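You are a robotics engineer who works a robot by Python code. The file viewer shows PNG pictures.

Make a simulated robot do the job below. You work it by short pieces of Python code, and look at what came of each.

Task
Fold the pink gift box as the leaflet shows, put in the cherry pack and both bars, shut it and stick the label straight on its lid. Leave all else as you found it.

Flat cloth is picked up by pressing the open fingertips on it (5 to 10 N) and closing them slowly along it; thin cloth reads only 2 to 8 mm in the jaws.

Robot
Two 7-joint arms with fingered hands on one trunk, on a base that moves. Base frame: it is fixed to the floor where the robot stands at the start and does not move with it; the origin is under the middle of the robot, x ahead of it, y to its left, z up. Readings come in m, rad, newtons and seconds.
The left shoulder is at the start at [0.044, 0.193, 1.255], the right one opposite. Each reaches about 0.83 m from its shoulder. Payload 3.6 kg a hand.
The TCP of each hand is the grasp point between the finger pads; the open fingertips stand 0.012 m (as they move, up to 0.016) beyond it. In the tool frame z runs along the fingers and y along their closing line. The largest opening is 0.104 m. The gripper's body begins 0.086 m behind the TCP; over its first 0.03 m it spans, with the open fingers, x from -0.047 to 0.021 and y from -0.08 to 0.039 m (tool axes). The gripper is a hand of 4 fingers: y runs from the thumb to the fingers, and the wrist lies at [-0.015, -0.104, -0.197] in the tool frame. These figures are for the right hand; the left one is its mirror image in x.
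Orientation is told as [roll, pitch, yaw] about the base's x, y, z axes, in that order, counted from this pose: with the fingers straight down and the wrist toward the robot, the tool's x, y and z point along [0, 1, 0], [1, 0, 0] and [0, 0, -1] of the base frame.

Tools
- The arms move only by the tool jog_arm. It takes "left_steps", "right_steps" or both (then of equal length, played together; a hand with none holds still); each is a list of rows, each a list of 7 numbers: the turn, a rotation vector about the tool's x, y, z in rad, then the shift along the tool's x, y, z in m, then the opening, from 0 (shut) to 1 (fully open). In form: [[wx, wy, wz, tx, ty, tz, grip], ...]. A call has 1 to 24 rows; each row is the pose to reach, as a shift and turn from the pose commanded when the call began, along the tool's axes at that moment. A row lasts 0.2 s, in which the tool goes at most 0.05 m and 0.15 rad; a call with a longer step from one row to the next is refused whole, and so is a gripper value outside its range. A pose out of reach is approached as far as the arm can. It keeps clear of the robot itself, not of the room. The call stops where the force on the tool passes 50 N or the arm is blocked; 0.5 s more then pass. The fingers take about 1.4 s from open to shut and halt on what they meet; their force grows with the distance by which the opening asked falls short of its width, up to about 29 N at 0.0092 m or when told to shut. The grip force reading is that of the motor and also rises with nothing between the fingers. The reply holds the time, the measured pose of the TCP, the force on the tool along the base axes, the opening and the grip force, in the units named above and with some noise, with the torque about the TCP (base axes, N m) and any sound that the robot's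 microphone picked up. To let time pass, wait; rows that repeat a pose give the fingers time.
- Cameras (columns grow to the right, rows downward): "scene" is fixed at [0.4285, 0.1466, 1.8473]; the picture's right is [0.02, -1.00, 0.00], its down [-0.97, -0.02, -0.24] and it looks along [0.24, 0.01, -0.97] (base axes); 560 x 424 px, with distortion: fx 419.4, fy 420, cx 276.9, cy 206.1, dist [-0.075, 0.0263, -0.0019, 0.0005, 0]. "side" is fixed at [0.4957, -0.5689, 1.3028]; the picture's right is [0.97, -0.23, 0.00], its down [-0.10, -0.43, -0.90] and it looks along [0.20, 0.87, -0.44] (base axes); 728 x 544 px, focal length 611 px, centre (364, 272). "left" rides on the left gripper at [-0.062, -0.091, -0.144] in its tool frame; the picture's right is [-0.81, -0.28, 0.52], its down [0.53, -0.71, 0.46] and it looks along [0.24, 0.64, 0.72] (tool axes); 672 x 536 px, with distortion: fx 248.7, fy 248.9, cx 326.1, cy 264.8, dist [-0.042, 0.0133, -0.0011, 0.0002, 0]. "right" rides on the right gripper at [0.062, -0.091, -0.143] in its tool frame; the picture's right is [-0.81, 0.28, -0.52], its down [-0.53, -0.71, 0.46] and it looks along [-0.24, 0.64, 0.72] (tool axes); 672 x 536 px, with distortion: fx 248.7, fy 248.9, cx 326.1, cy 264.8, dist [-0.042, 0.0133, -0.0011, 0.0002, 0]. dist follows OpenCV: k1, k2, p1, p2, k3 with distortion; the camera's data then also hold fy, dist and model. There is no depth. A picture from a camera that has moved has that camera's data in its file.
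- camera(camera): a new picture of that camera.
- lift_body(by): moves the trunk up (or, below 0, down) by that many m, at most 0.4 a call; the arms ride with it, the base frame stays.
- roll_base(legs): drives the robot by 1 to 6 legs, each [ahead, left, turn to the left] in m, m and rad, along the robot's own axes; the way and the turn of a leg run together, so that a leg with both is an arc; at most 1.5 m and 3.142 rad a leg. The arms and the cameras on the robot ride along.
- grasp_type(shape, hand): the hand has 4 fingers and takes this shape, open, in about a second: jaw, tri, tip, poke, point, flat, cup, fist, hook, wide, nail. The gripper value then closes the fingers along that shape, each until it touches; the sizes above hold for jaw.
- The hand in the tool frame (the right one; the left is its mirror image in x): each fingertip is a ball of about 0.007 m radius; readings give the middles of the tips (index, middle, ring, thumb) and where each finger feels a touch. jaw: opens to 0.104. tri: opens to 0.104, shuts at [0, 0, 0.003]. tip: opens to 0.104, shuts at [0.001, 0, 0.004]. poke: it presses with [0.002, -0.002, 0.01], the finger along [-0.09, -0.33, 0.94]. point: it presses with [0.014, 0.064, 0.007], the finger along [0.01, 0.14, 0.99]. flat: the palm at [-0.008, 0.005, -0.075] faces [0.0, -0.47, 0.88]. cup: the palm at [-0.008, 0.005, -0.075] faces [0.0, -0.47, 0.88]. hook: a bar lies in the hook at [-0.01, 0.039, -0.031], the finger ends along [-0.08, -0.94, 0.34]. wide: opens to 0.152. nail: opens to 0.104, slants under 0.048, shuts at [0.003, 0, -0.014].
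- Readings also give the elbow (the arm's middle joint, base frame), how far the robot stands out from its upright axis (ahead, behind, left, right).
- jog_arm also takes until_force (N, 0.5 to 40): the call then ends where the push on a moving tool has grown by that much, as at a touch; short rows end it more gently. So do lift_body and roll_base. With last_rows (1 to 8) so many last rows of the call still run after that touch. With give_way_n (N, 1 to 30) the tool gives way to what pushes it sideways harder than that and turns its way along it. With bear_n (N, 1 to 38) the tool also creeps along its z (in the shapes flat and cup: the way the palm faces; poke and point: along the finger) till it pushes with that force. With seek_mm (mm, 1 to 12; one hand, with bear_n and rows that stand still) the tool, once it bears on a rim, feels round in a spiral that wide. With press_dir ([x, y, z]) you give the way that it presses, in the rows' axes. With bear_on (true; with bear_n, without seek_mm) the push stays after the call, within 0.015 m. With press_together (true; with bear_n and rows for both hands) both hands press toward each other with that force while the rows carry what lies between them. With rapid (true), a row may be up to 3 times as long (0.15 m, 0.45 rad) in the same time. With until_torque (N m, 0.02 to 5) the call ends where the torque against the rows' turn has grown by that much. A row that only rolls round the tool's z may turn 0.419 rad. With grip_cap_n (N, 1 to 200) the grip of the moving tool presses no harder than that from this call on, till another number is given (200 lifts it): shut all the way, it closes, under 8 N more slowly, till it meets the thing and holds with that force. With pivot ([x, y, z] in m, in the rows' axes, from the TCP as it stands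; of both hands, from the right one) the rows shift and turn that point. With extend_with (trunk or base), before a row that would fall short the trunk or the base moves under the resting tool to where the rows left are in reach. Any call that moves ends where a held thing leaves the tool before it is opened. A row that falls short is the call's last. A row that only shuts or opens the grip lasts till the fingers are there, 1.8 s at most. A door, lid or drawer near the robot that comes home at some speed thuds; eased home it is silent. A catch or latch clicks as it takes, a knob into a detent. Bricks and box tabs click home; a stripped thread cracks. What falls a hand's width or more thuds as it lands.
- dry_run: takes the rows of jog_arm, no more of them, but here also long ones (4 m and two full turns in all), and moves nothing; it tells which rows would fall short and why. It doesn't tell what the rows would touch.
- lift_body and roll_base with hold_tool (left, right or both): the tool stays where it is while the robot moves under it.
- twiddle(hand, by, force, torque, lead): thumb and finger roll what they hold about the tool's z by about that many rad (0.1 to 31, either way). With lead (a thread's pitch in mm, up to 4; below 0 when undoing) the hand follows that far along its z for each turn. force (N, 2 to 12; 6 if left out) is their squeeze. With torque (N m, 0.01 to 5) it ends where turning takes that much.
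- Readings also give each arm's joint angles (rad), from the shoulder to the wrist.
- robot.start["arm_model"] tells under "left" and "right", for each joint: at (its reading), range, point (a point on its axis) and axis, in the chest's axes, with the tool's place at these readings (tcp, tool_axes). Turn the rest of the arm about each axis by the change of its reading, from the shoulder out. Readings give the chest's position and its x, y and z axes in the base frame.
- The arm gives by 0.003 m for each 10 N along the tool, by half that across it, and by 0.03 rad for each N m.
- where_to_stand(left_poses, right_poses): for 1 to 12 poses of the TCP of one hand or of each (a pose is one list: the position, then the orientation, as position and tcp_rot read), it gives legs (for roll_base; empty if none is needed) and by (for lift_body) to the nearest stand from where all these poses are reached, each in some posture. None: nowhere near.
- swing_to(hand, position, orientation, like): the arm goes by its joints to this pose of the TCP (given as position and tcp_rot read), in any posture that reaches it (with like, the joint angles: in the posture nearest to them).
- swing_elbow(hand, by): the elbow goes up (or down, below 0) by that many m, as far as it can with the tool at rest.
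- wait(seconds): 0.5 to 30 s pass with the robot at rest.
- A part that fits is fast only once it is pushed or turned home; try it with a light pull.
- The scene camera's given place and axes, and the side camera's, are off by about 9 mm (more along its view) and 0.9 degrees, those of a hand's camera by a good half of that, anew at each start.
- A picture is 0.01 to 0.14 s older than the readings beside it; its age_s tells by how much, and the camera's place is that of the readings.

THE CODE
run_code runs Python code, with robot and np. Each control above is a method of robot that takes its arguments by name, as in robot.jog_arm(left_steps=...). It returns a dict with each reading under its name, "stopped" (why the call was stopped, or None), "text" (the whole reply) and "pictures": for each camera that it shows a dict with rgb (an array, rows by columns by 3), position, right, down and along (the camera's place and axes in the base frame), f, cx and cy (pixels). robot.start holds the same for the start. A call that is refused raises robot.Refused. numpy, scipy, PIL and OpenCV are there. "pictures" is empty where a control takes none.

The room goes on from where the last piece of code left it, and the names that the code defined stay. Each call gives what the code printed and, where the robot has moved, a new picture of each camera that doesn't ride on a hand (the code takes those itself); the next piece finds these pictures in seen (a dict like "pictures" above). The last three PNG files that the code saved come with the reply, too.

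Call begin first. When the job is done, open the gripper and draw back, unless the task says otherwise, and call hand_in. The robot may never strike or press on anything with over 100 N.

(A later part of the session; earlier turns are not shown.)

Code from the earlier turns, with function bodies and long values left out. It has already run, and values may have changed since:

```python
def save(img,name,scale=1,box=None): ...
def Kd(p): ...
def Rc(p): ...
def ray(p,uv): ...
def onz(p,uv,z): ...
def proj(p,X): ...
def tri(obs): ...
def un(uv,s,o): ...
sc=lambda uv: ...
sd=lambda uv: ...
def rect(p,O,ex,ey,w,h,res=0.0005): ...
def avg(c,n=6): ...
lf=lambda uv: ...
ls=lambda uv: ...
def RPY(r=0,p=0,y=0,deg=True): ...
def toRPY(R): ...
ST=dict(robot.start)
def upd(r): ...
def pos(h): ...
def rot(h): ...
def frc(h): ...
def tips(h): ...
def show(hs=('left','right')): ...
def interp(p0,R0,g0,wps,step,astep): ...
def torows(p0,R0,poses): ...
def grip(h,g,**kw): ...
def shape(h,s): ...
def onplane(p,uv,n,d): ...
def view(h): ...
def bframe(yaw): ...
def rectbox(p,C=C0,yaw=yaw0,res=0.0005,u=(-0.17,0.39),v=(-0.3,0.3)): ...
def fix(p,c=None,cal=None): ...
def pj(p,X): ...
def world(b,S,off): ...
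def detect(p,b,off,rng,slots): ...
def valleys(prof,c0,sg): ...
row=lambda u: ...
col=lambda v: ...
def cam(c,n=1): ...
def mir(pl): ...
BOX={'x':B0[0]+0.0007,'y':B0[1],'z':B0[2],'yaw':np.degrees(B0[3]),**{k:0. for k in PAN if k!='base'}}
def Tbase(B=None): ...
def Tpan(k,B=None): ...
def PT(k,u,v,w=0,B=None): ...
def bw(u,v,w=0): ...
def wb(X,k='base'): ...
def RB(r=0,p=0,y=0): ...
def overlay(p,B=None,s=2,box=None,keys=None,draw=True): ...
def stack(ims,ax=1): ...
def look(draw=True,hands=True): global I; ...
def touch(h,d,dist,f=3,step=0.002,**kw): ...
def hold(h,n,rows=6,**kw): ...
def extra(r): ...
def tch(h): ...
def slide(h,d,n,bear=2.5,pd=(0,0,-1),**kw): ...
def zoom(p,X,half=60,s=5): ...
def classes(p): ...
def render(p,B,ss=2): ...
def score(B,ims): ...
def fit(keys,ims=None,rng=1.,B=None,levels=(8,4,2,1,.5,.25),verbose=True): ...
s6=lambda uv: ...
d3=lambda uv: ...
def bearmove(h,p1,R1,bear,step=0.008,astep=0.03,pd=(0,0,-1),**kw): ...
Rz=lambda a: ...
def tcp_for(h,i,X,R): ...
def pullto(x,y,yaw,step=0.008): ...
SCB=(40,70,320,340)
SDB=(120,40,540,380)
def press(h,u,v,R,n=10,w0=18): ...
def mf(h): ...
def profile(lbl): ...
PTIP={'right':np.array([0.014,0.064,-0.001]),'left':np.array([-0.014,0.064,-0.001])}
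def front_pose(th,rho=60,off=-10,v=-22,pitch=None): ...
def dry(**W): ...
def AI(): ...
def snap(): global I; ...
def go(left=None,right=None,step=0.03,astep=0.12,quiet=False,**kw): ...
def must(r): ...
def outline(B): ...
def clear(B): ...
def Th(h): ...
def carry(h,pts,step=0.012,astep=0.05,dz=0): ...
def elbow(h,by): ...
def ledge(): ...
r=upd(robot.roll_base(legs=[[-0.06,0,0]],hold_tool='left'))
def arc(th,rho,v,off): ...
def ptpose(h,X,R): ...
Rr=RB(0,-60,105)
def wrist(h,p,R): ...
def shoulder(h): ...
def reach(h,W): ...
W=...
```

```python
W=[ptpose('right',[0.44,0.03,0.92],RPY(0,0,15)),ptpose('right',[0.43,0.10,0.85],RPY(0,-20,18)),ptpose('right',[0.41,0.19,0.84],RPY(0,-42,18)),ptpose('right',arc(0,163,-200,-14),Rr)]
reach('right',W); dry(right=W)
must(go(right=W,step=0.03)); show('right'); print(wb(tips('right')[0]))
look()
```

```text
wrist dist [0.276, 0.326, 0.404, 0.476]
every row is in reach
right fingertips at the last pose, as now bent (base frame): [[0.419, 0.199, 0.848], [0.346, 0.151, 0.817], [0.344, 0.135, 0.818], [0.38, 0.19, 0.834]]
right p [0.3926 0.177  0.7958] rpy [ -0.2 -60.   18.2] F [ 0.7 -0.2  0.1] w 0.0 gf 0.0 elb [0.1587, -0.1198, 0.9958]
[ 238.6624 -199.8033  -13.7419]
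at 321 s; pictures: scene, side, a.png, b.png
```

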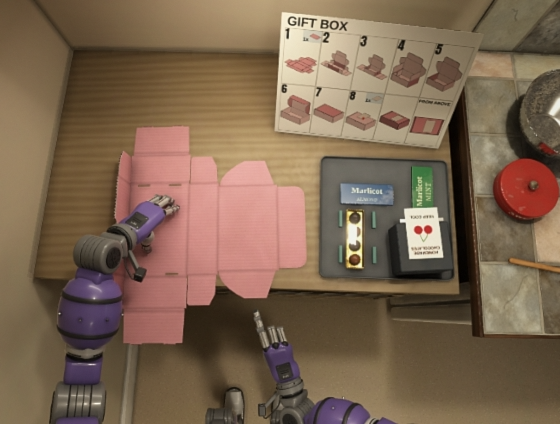

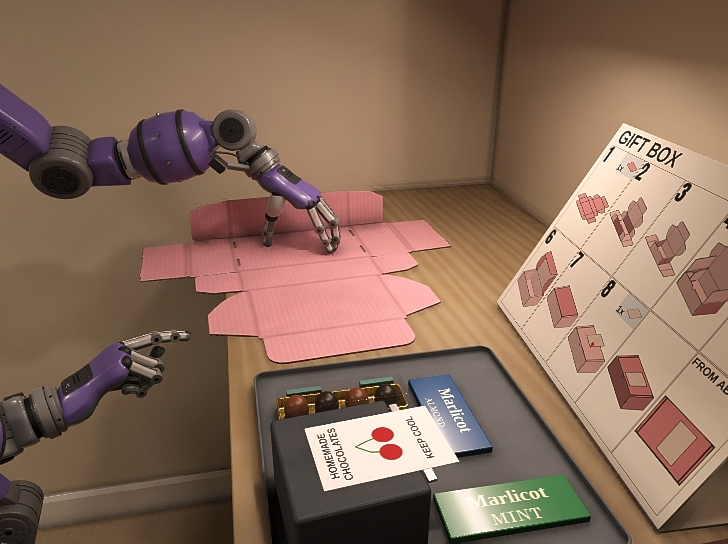

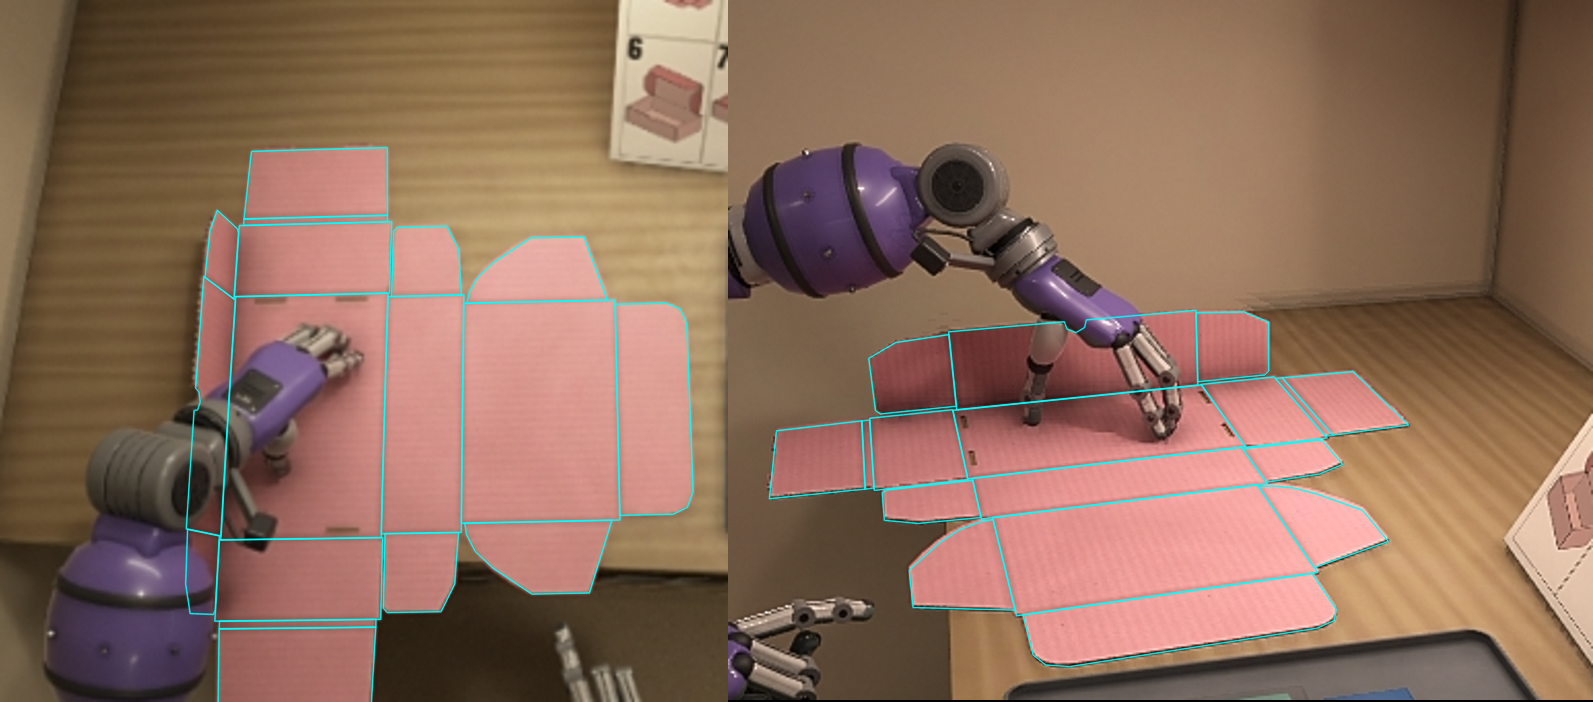

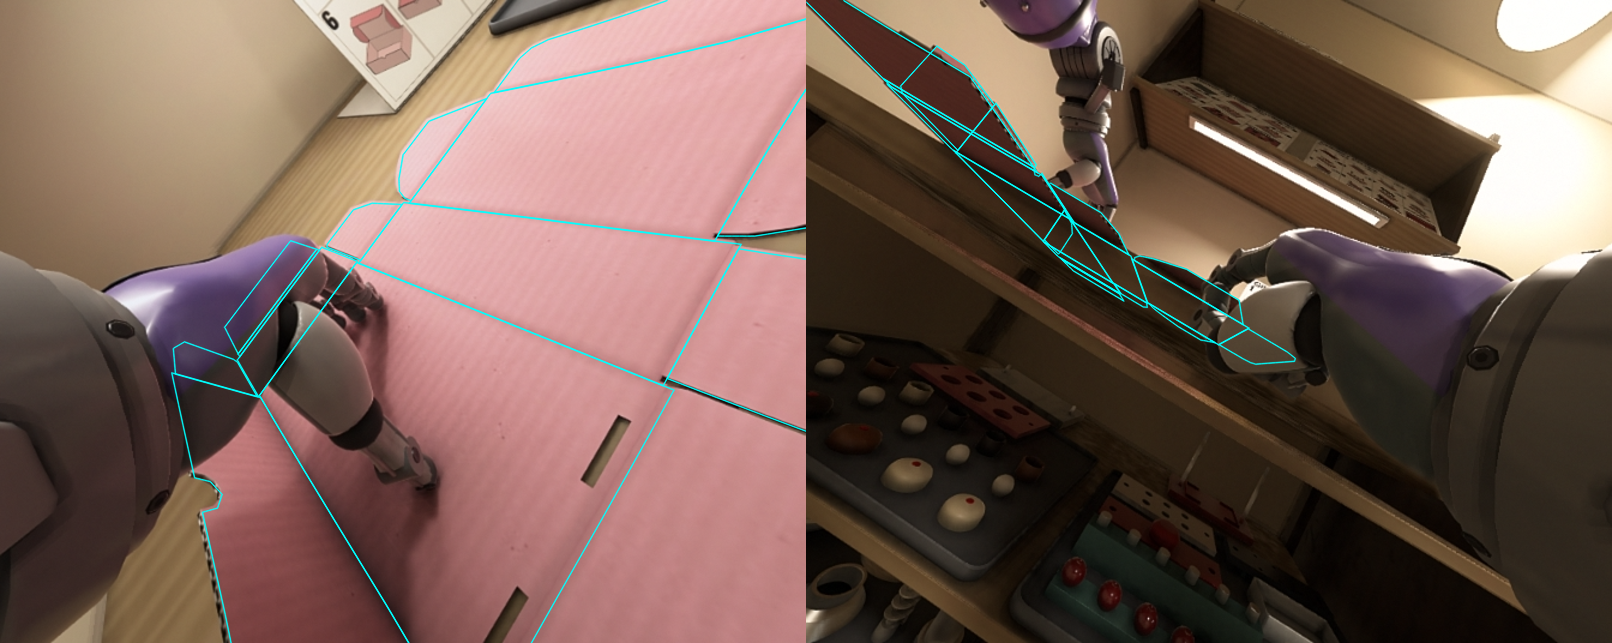

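```python
must(go(right=[ptpose('right',arc(0,163,-159,-14),Rr)],step=0.008,until_force=5)); print(tips('right')[0],frc('right'))
W=[ptpose('right',arc(a,163,v,-11),Rr) for a,v in[(4,-158),(7,-152),(11,-135),(16,-112),(22,-95)]]
must(go(right=W,step=0.008)); print(mf('right'),tch('right'))
W=[ptpose('right',arc(a,163,-90,-11),RB(0,np.interp(a,[22,50,95],[-60,-50,-35]),np.interp(a,[22,50,95],[105,110,115]))) for a in range(25,51,5)]
must(go(right=W,step=0.012)); print(mf('right'),mf('left'),tch('right'))
BOX.update(back=42,lid=12); snap(); fit(['back','lid','tuck','lfR','x','y','yaw'],AI(),levels=(4,2,1)); look()
```

```text
[0.4593 0.2001 0.8464] [ 0.5 -0.1 -0.6]
[-0.77 -0.99 -1.29] ['right_touch: [[0.0167, 0.0664, -0.0191], -, -, -]']
[ 0.25 -1.41 -0.74] [-3.93 -0.03 19.43] ['right_touch: [[0.0188, 0.0652, -0.0177], -, -, -]']
{'back': 42.0, 'lid': 12.0, 'tuck': 3.0, 'lfR': 3.0, 'x': 0.6079, 'y': 0.4475, 'yaw': -87.0}
at 336 s; pictures: scene, side, a.png, b.png
```

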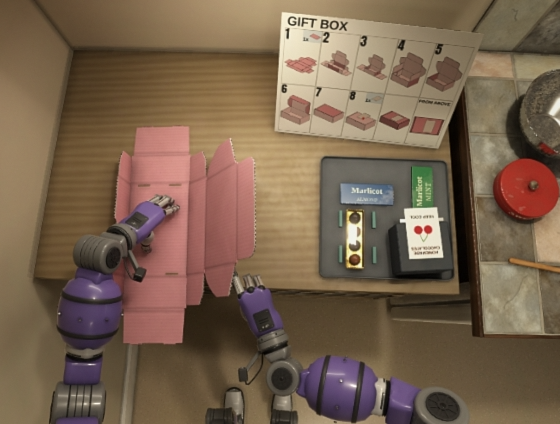

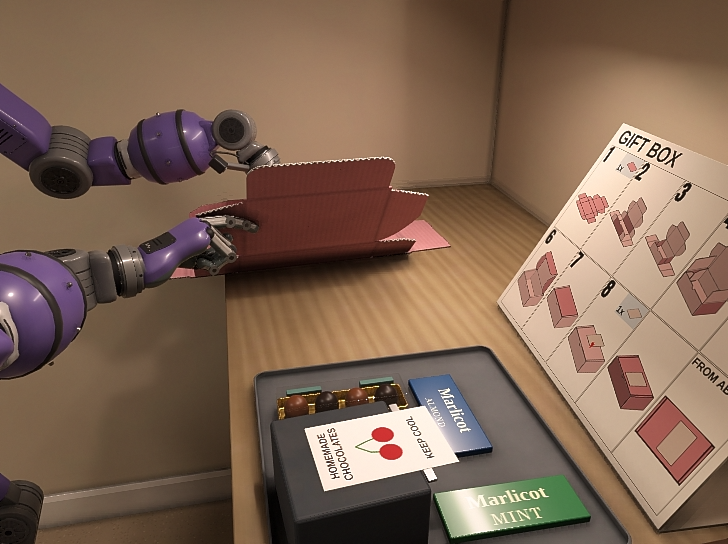

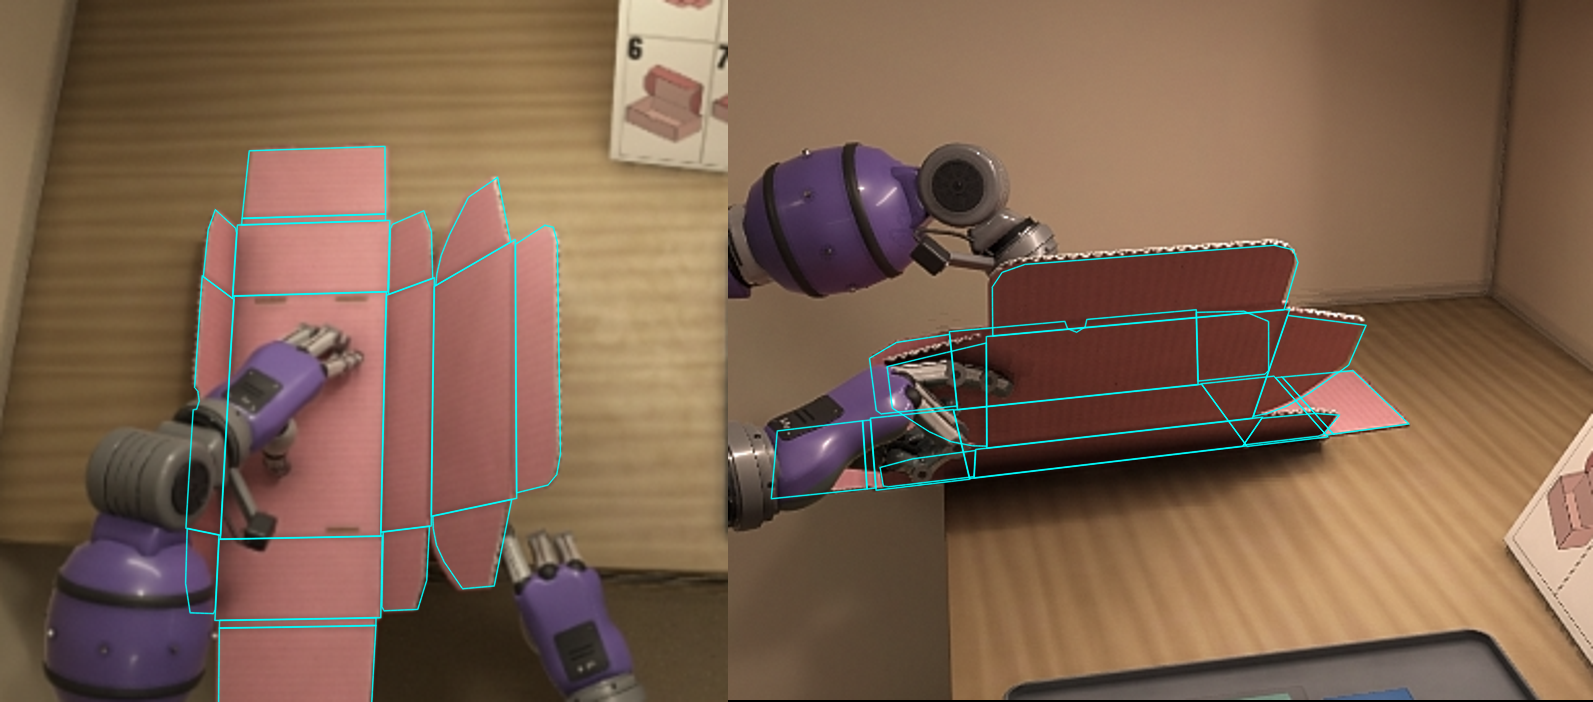

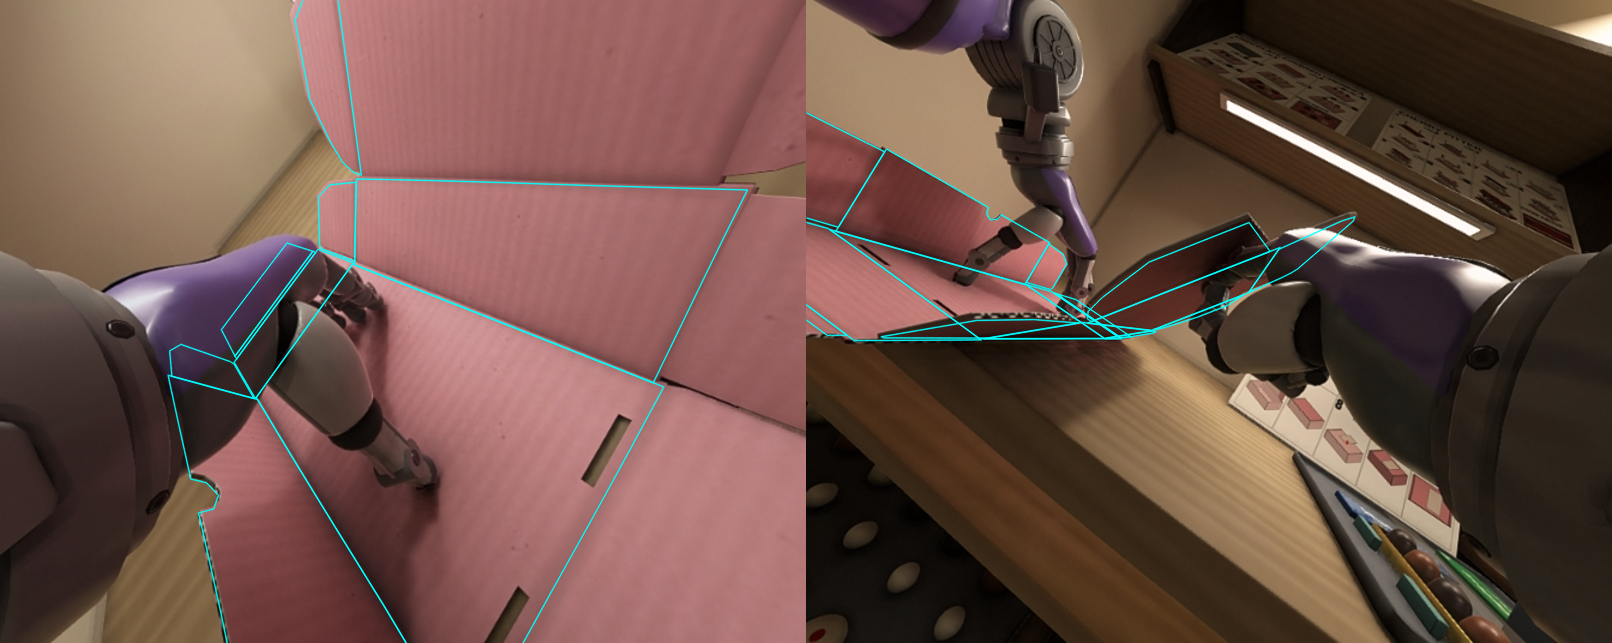

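```python
def bk(a,rho,v,off=-11,p=-40,y=120): return ptpose('right',arc(a,rho,v,off),RB(0,p,y))
W=[bk(a,np.interp(a,[50,92],[163,105]),np.interp(a,[50,92],[-90,-60]),-11,np.interp(a,[50,92],[-50,-38]),np.interp(a,[50,92],[110,128])) for a in np.linspace(53,92,12)]
must(go(right=W,step=0.012)); print(mf('right'),mf('left'),tch('right'))
BOX.update(back=88,lid=8,tuck=0,lfR=0); snap(); fit(['back','lid','x','y','yaw'],AI(),levels=(4,2,1)); look(); a95=stack([overlay(I['scene'],s=2.6,box=SCB),overlay(I['side'],s=2.06,box=SDB)])
must(go(right=[bk(a,105,-60,-13,-38,128) for a in np.linspace(88,40,9)],step=0.012)); print(tch('right'))
BOX.update(back=52,lid=-3); snap(); fit(['back','lid','tuck'],AI(),levels=(4,2,1)); look(); save(a95,'c.png')
```

```text
[ 0.23 -1.86  0.62] [-2.75 -0.03 19.42] ['right_touch: [[0.0181, 0.0674, 0.0055], -, -, -]']
{'back': 90.0, 'lid': 7.0, 'x': 0.6069, 'y': 0.4475, 'yaw': -87.3}
[]
{'back': 64.0, 'lid': -3.0, 'tuck': 2.0}
at 350 s; pictures: scene, side, a.png, b.png, c.png
```

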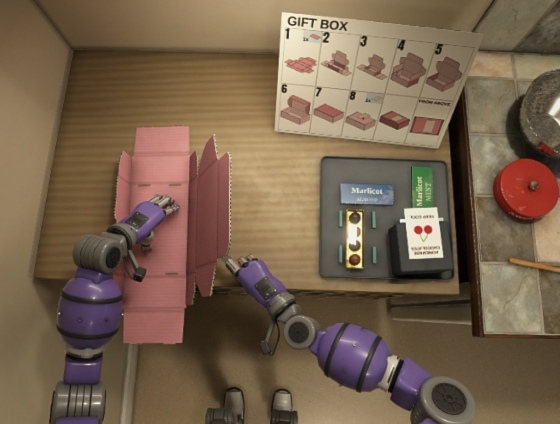

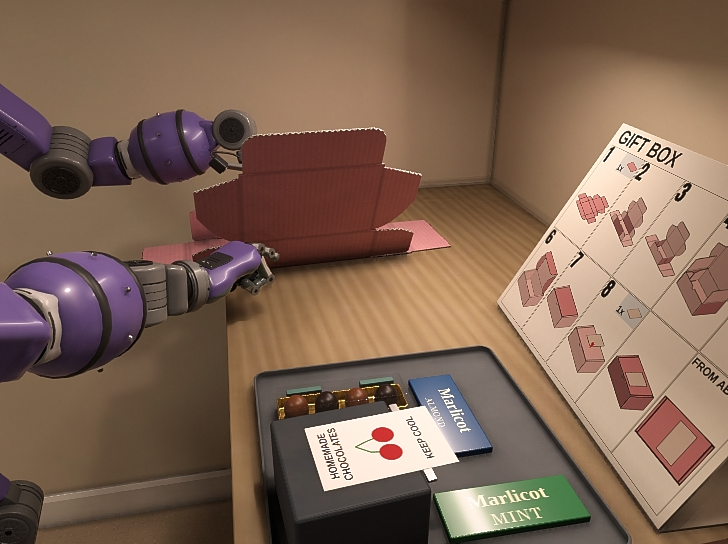

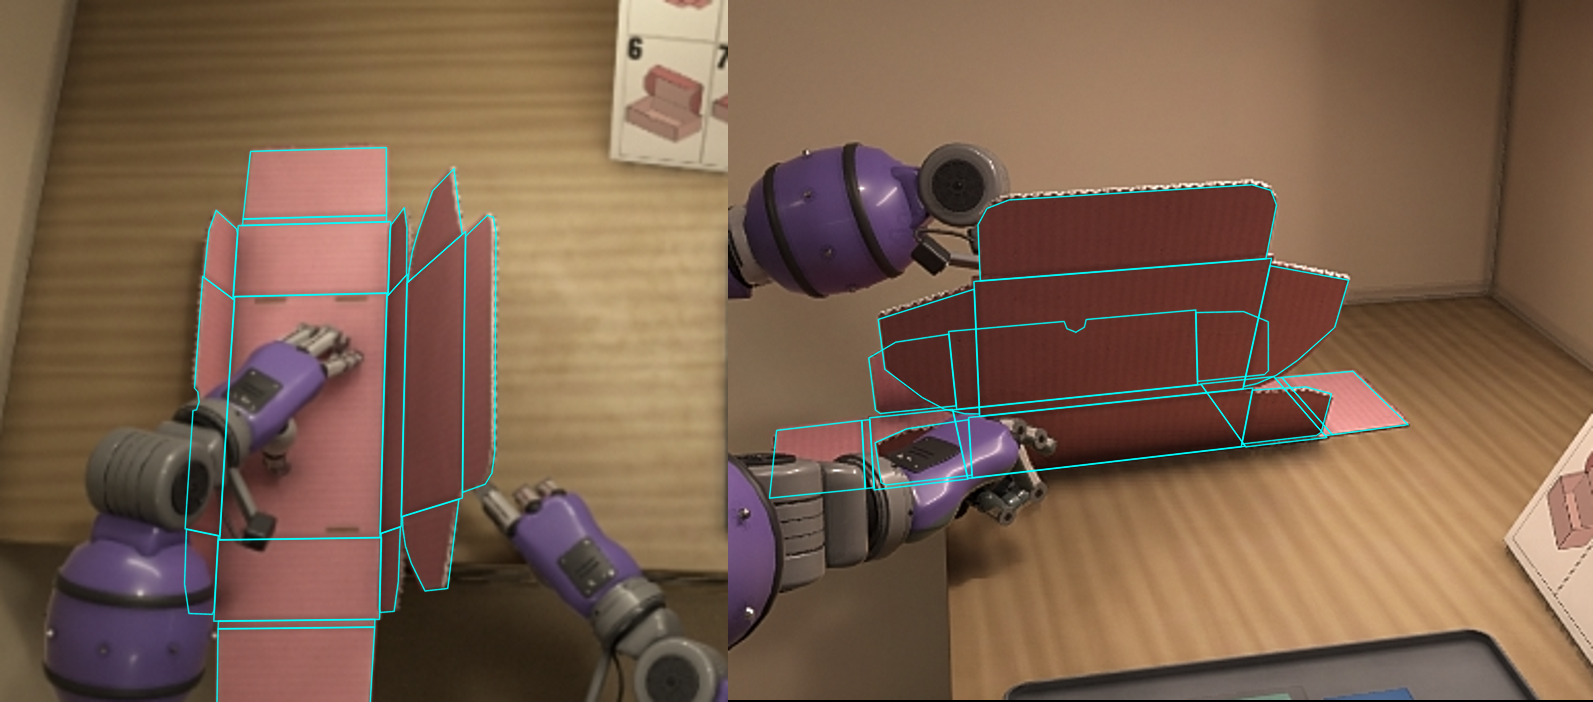

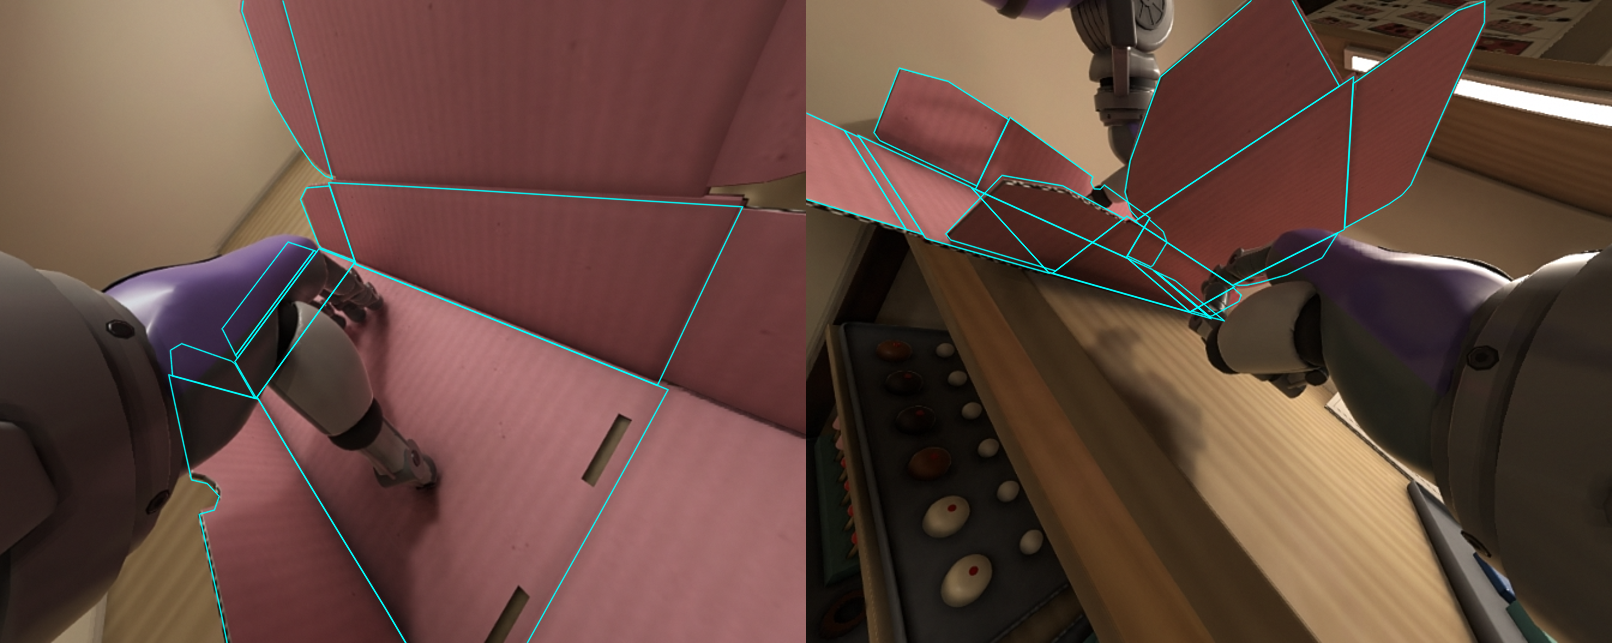

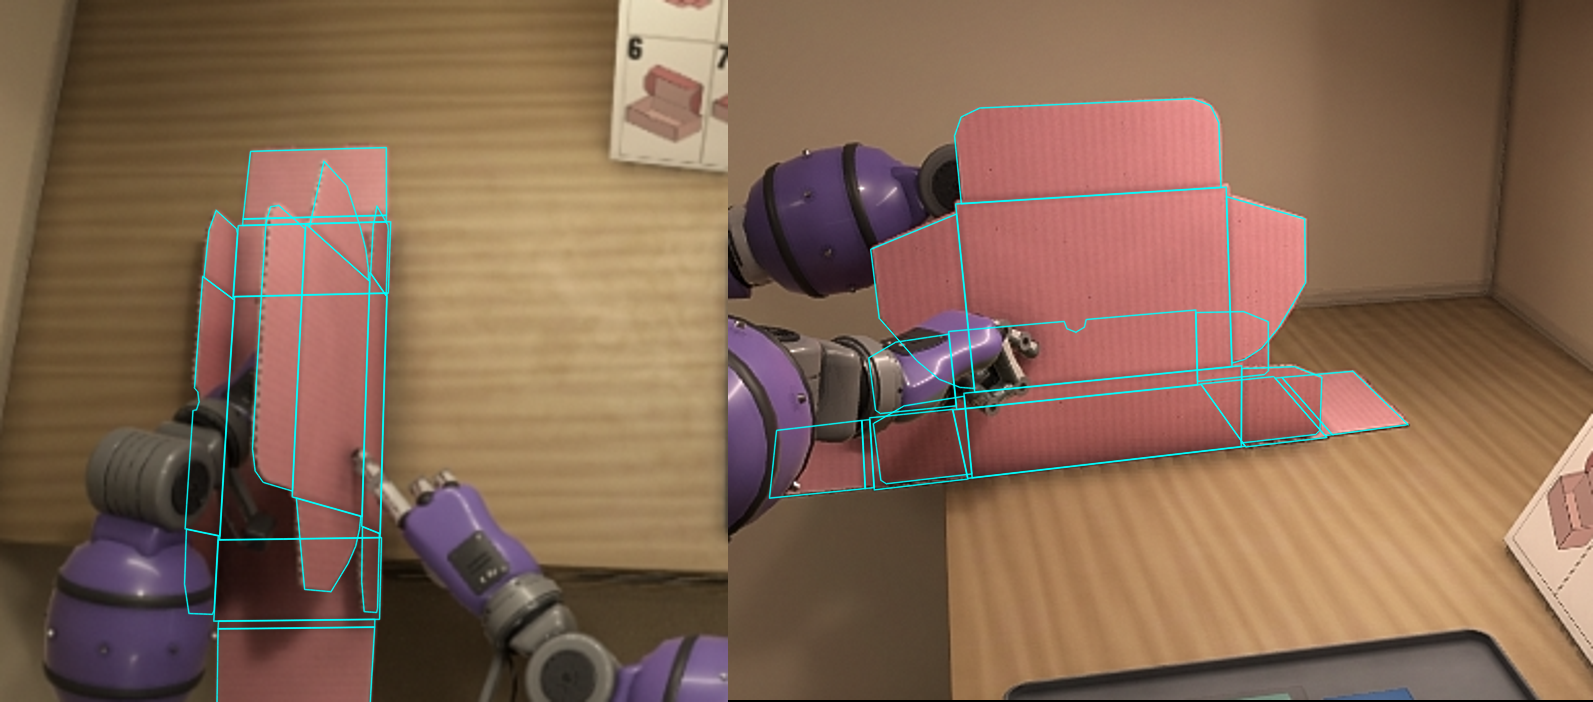

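```python
must(go(left=[(pos('left')+[0,0.01,0.09],None)],right=[(pos('right')+[-0.01,-0.03,0.0],None)],step=0.025)); grip('left',0.7)
r=upd(robot.roll_base(legs=[[0.075,0,0]],hold_tool='both')); print(r['stopped'],extra(r),ST['robot x, y, heading'],ledge()); show()
if ledge()>0.66: elbow('left',-0.04)
must(go(left=[(bw(-50,-5,100),RB(0,0,0))],step=0.03)); print(ledge())
must(go(left=[(bw(-56,-5,22),RB(0,1,0))],step=0.015,until_force=4)); press('left',-56,-5,RB(0,1,0),20,16); print(ledge(),wb(tips('left')))
W=[bk(64,60,-10,-30,-35,138)]+[bk(a,60,0,-10.5,-35,138) for a in range(64,125,10)]
reach('right',W); dry(right=W)
```

```text
None [] [0.0887, 0.2193, 0.003] 0.632
left p [0.6089 0.4439 0.9497] rpy [  0.2  -1.3 -27.2] F [ 0.4 -0.3 -0.5] w 0.0752 gf 0.0 elb [0.2678, 0.5626, 1.0152]
right p [0.5144 0.2117 0.8807] rpy [  0.1 -37.9  40.9] F [-0.5  0.1  0. ] w 0.0 gf 0.1 elb [0.2778, -0.186, 1.0785]
0.688
  > []
left holds [-54.8  -4.7   8.7] [-1.7  0.8 19.4] ['left_touch: [[-0.0098, 0.0461, 0.0113], [0.0077, 0.0423, 0.0111], -, -]']
0.689 [[-11.911  -11.171    5.1673]
 [-11.4967   6.2181   6.6934]
 [-10.1944  22.9986   9.225 ]
 [-98.9139  -4.9273   5.9529]]
wrist dist [0.448, 0.454, 0.452, 0.452, 0.454, 0.457, 0.461, 0.466]
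every row is in reach
right fingertips at the last pose, as now bent (base frame): [[0.61, 0.399, 0.917], [0.571, 0.314, 0.923], [0.579, 0.301, 0.927], [0.581, 0.369, 0.92]]
at 367 s; pictures: scene, side
```

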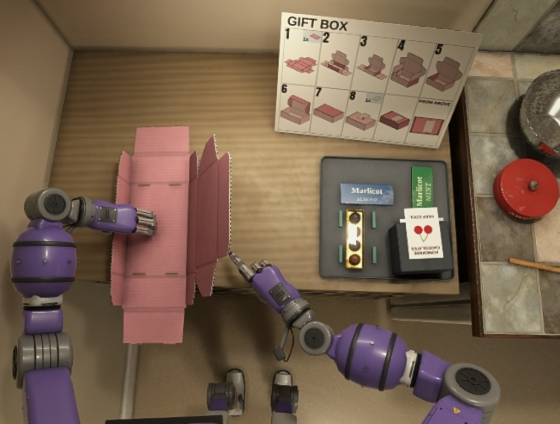

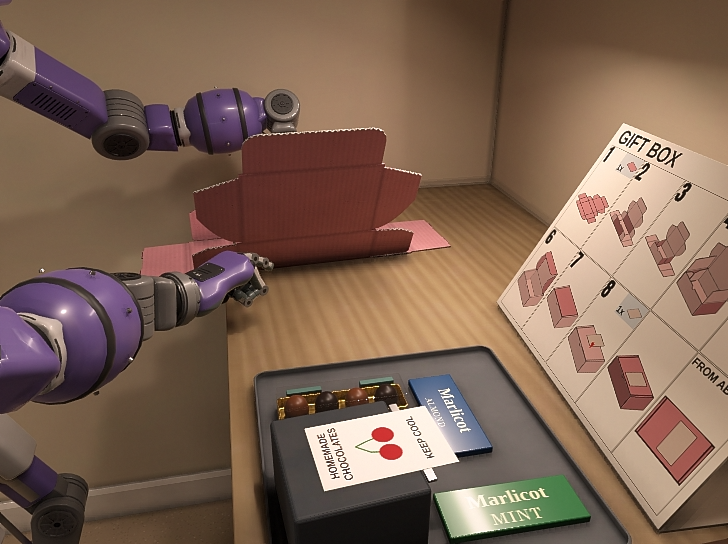

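```python
def bk2(a,off=-10): return bk(a,61,-2,off,-35,138)
must(go(right=[bk(64,61,-15,-28,-35,138),bk2(64,-14)],step=0.015,until_force=5))
must(go(right=[bk2(a) for a in np.linspace(68,100,9)],step=0.01)); print(mf('right'),mf('left'),tch('right'))
must(go(right=[bk2(a) for a in np.linspace(103,119,5)],step=0.01)); print(mf('right'),mf('left'),tch('right'))
BOX.update(back=119,lid=4,tuck=0); snap(); IM3=lambda:[I['scene'],I['side'],I['right']]; fit(['back','lid','x','y','yaw'],IM3(),levels=(4,2,1)); a95=stack([overlay(I['scene'],s=2.6,box=SCB),overlay(I['side'],s=2.06,box=SDB)])
must(go(right=[bk2(a,-13) for a in np.linspace(115,72,9)],step=0.01)); print(tch('right'))
BOX.update(back=88,lid=0); snap(); fit(['back','lid','tuck'],IM3(),levels=(4,2,1)); look(); save(a95,'c.png')
```

```text
[-0.51 -2.57 -0.66] [-3.64  3.77 19.54] ['right_touch: [[0.0196, 0.0683, 0.0051], -, -, -]']
[ 0.4  -3.08  0.72] [-3.15  3.24 19.64] ['right_touch: [[0.0188, 0.0701, 0.0045], -, -, -]']
{'back': 117.0, 'lid': 6.0, 'x': 0.6069, 'y': 0.4455, 'yaw': -87.3}
[]
{'back': 84.0, 'lid': 0.0, 'tuck': -2.0}
at 381 s; pictures: scene, side, a.png, b.png, c.png
```

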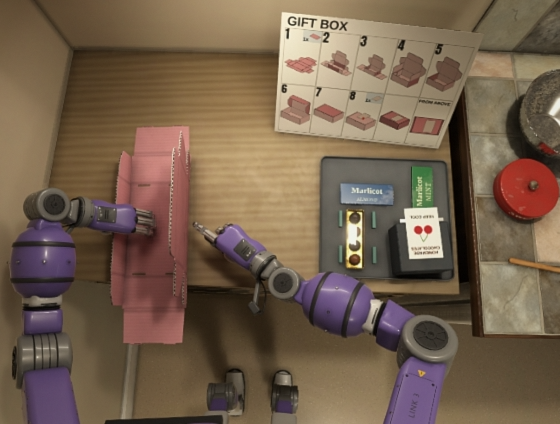

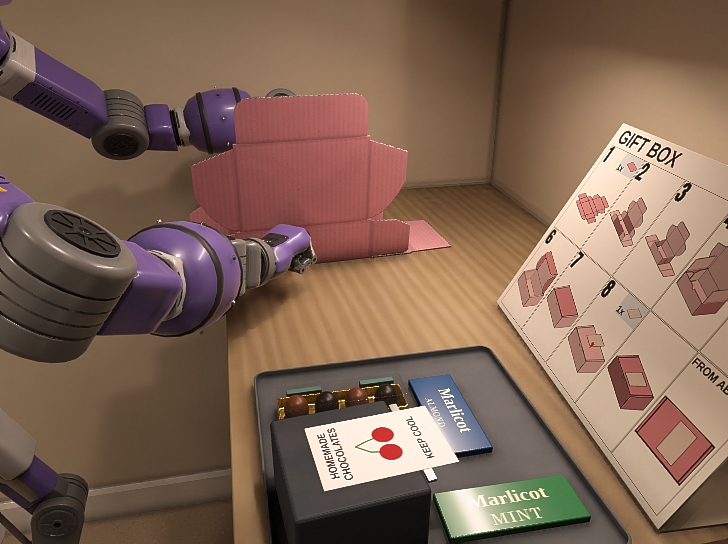

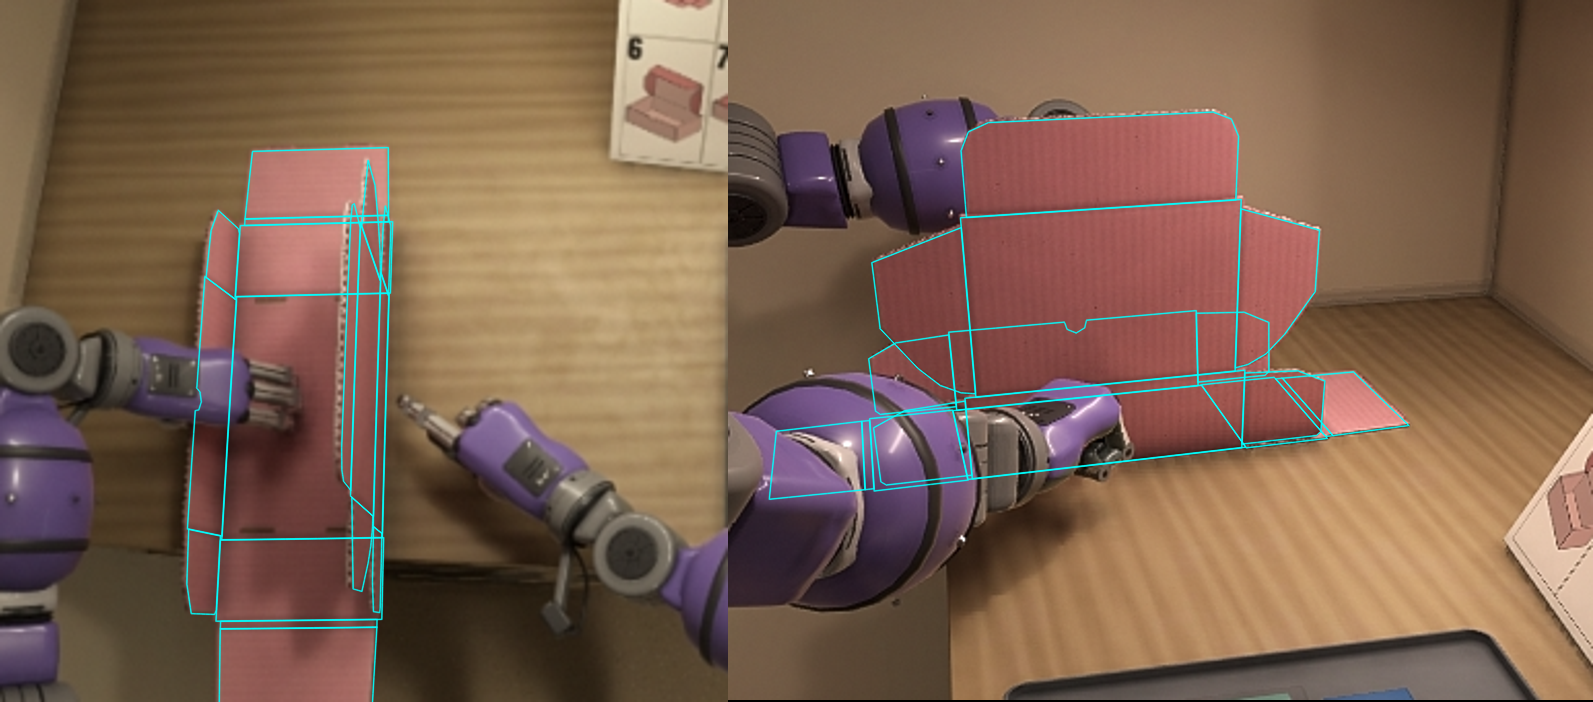

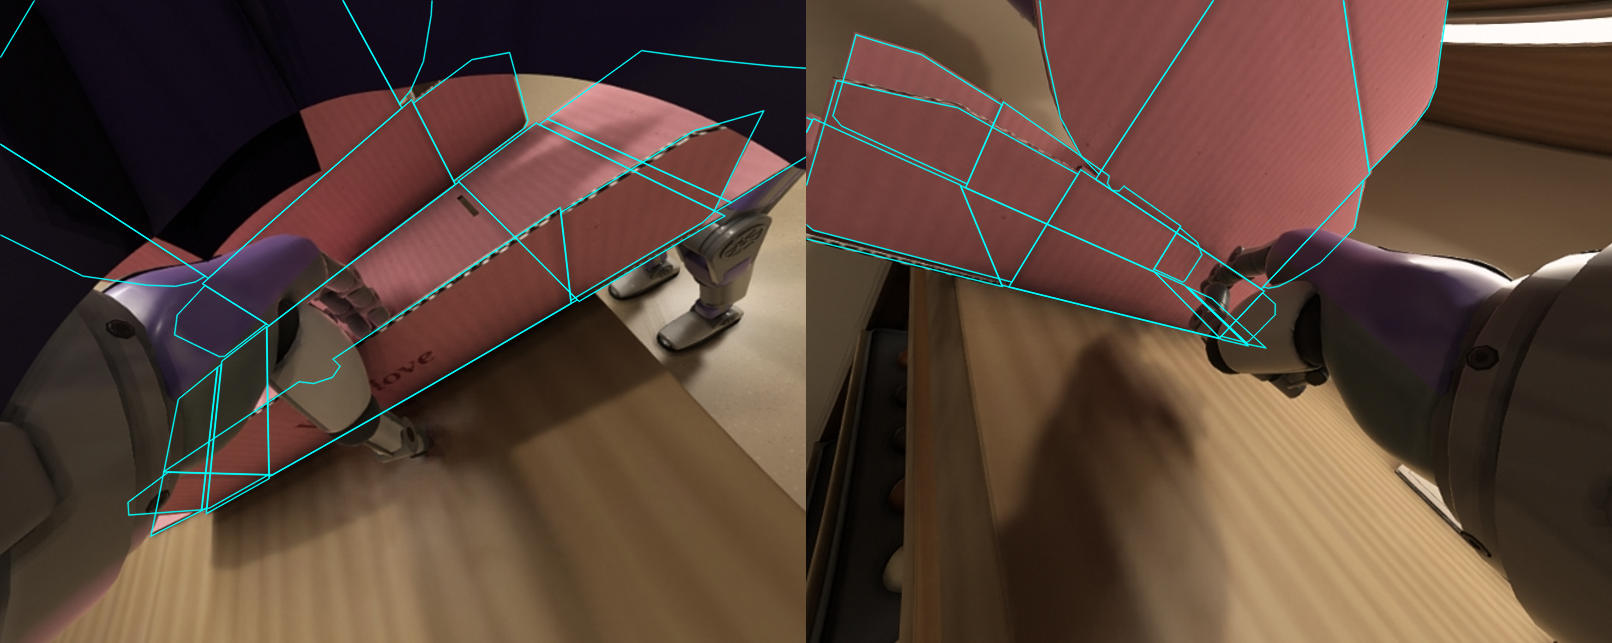

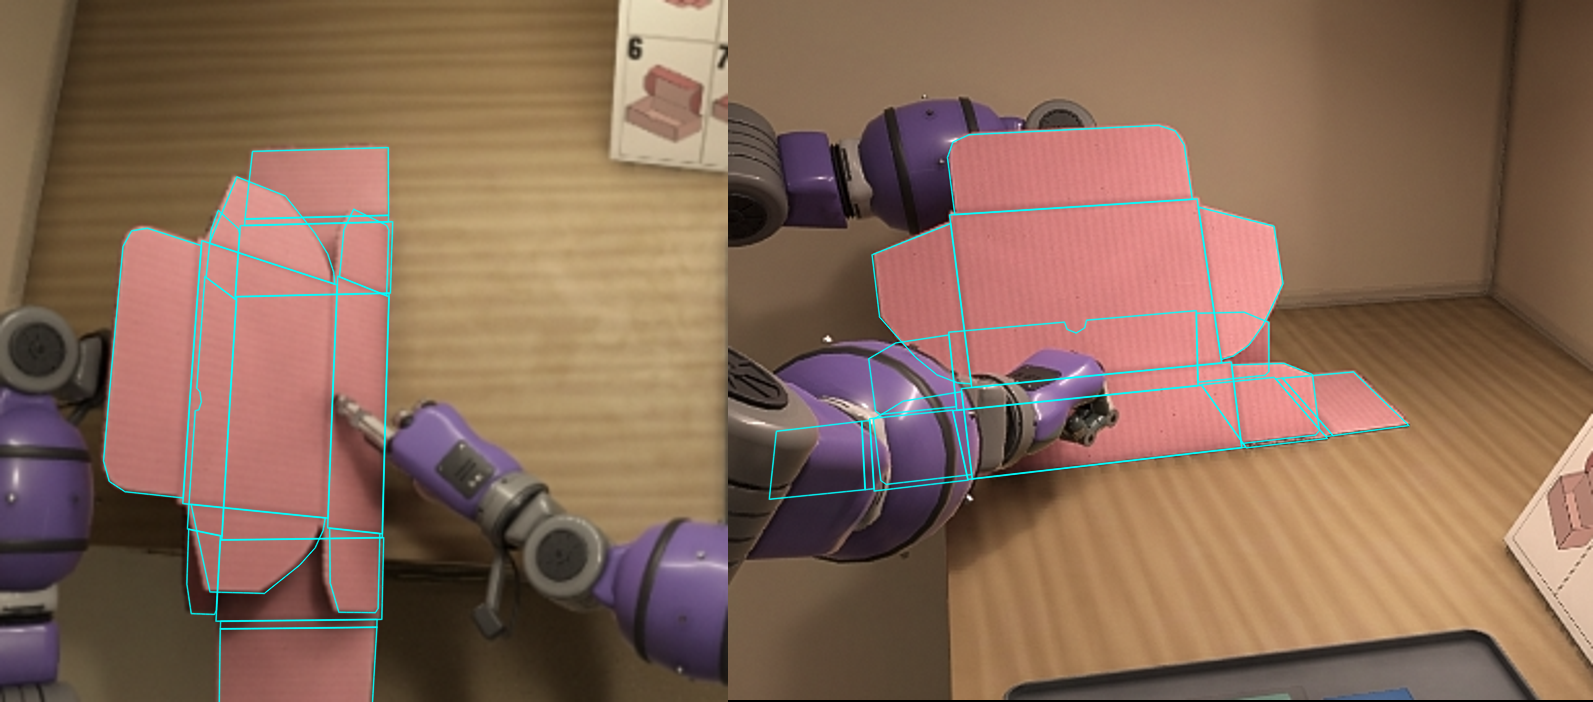

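```python
must(go(right=[bk2(a) for a in np.linspace(80,125,11)],step=0.01)); must(go(right=[bk2(a,-13) for a in np.linspace(120,75,9)],step=0.01))
BOX.update(back=88,lid=0,tuck=0); snap(); fit(['back','lid','x','y','yaw'],IM3(),levels=(2,1,.5))
def earpt(k,phi,rho,w,off=-10.5):
    s=1 if k[-1]=='L' else -1; u=(74+w)*(1 if k[0]=='b' else -1)
    return PT(k,u,s*(112.5+rho),off,dict(BOX,**{k:phi}))
def eR(phi,off=-10.5): return ptpose('right',earpt('beR',phi,52,46,off),RB(0,-30,np.interp(phi,[0,90,124],[122,105,95])))
W=[eR(0,-40),eR(0,-16)]+[eR(a) for a in range(10,116,15)]
reach('right',W); dry(right=W)
must(go(right=W[:2],step=0.02)); must(go(right=[eR(a) for a in np.linspace(5,115,18)],step=0.01)); print(mf('right'),tch('right'))
BOX['beR']=115; snap(); fit(['beR'],IM3(),levels=(4,2,1)); a95=overlay(I['right'],s=1.5)
must(go(right=[eR(a,-13) for a in np.linspace(110,60,8)],step=0.01))
BOX['beR']=85; snap(); fit(['beR'],IM3(),levels=(4,2,1)); look(); save(a95,'c.png')
```

```text
{'back': 88.0, 'lid': 0.0, 'x': 0.6069, 'y': 0.447, 'yaw': -87.3}
wrist dist [0.324, 0.333, 0.341, 0.351, 0.364, 0.378, 0.392, 0.406, 0.421, 0.435]
every row is in reach
right fingertips at the last pose, as now bent (base frame): [[0.509, 0.417, 0.908], [0.426, 0.377, 0.924], [0.424, 0.362, 0.928], [0.469, 0.412, 0.917]]
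[-0.38 -0.06  0.14] ['right_touch: [[0.0098, 0.069, 0.005], -, -, -]']
{'beR': 135.0}
{'beR': 71.0}
at 396 s; pictures: scene, side, a.png, b.png, c.png
```

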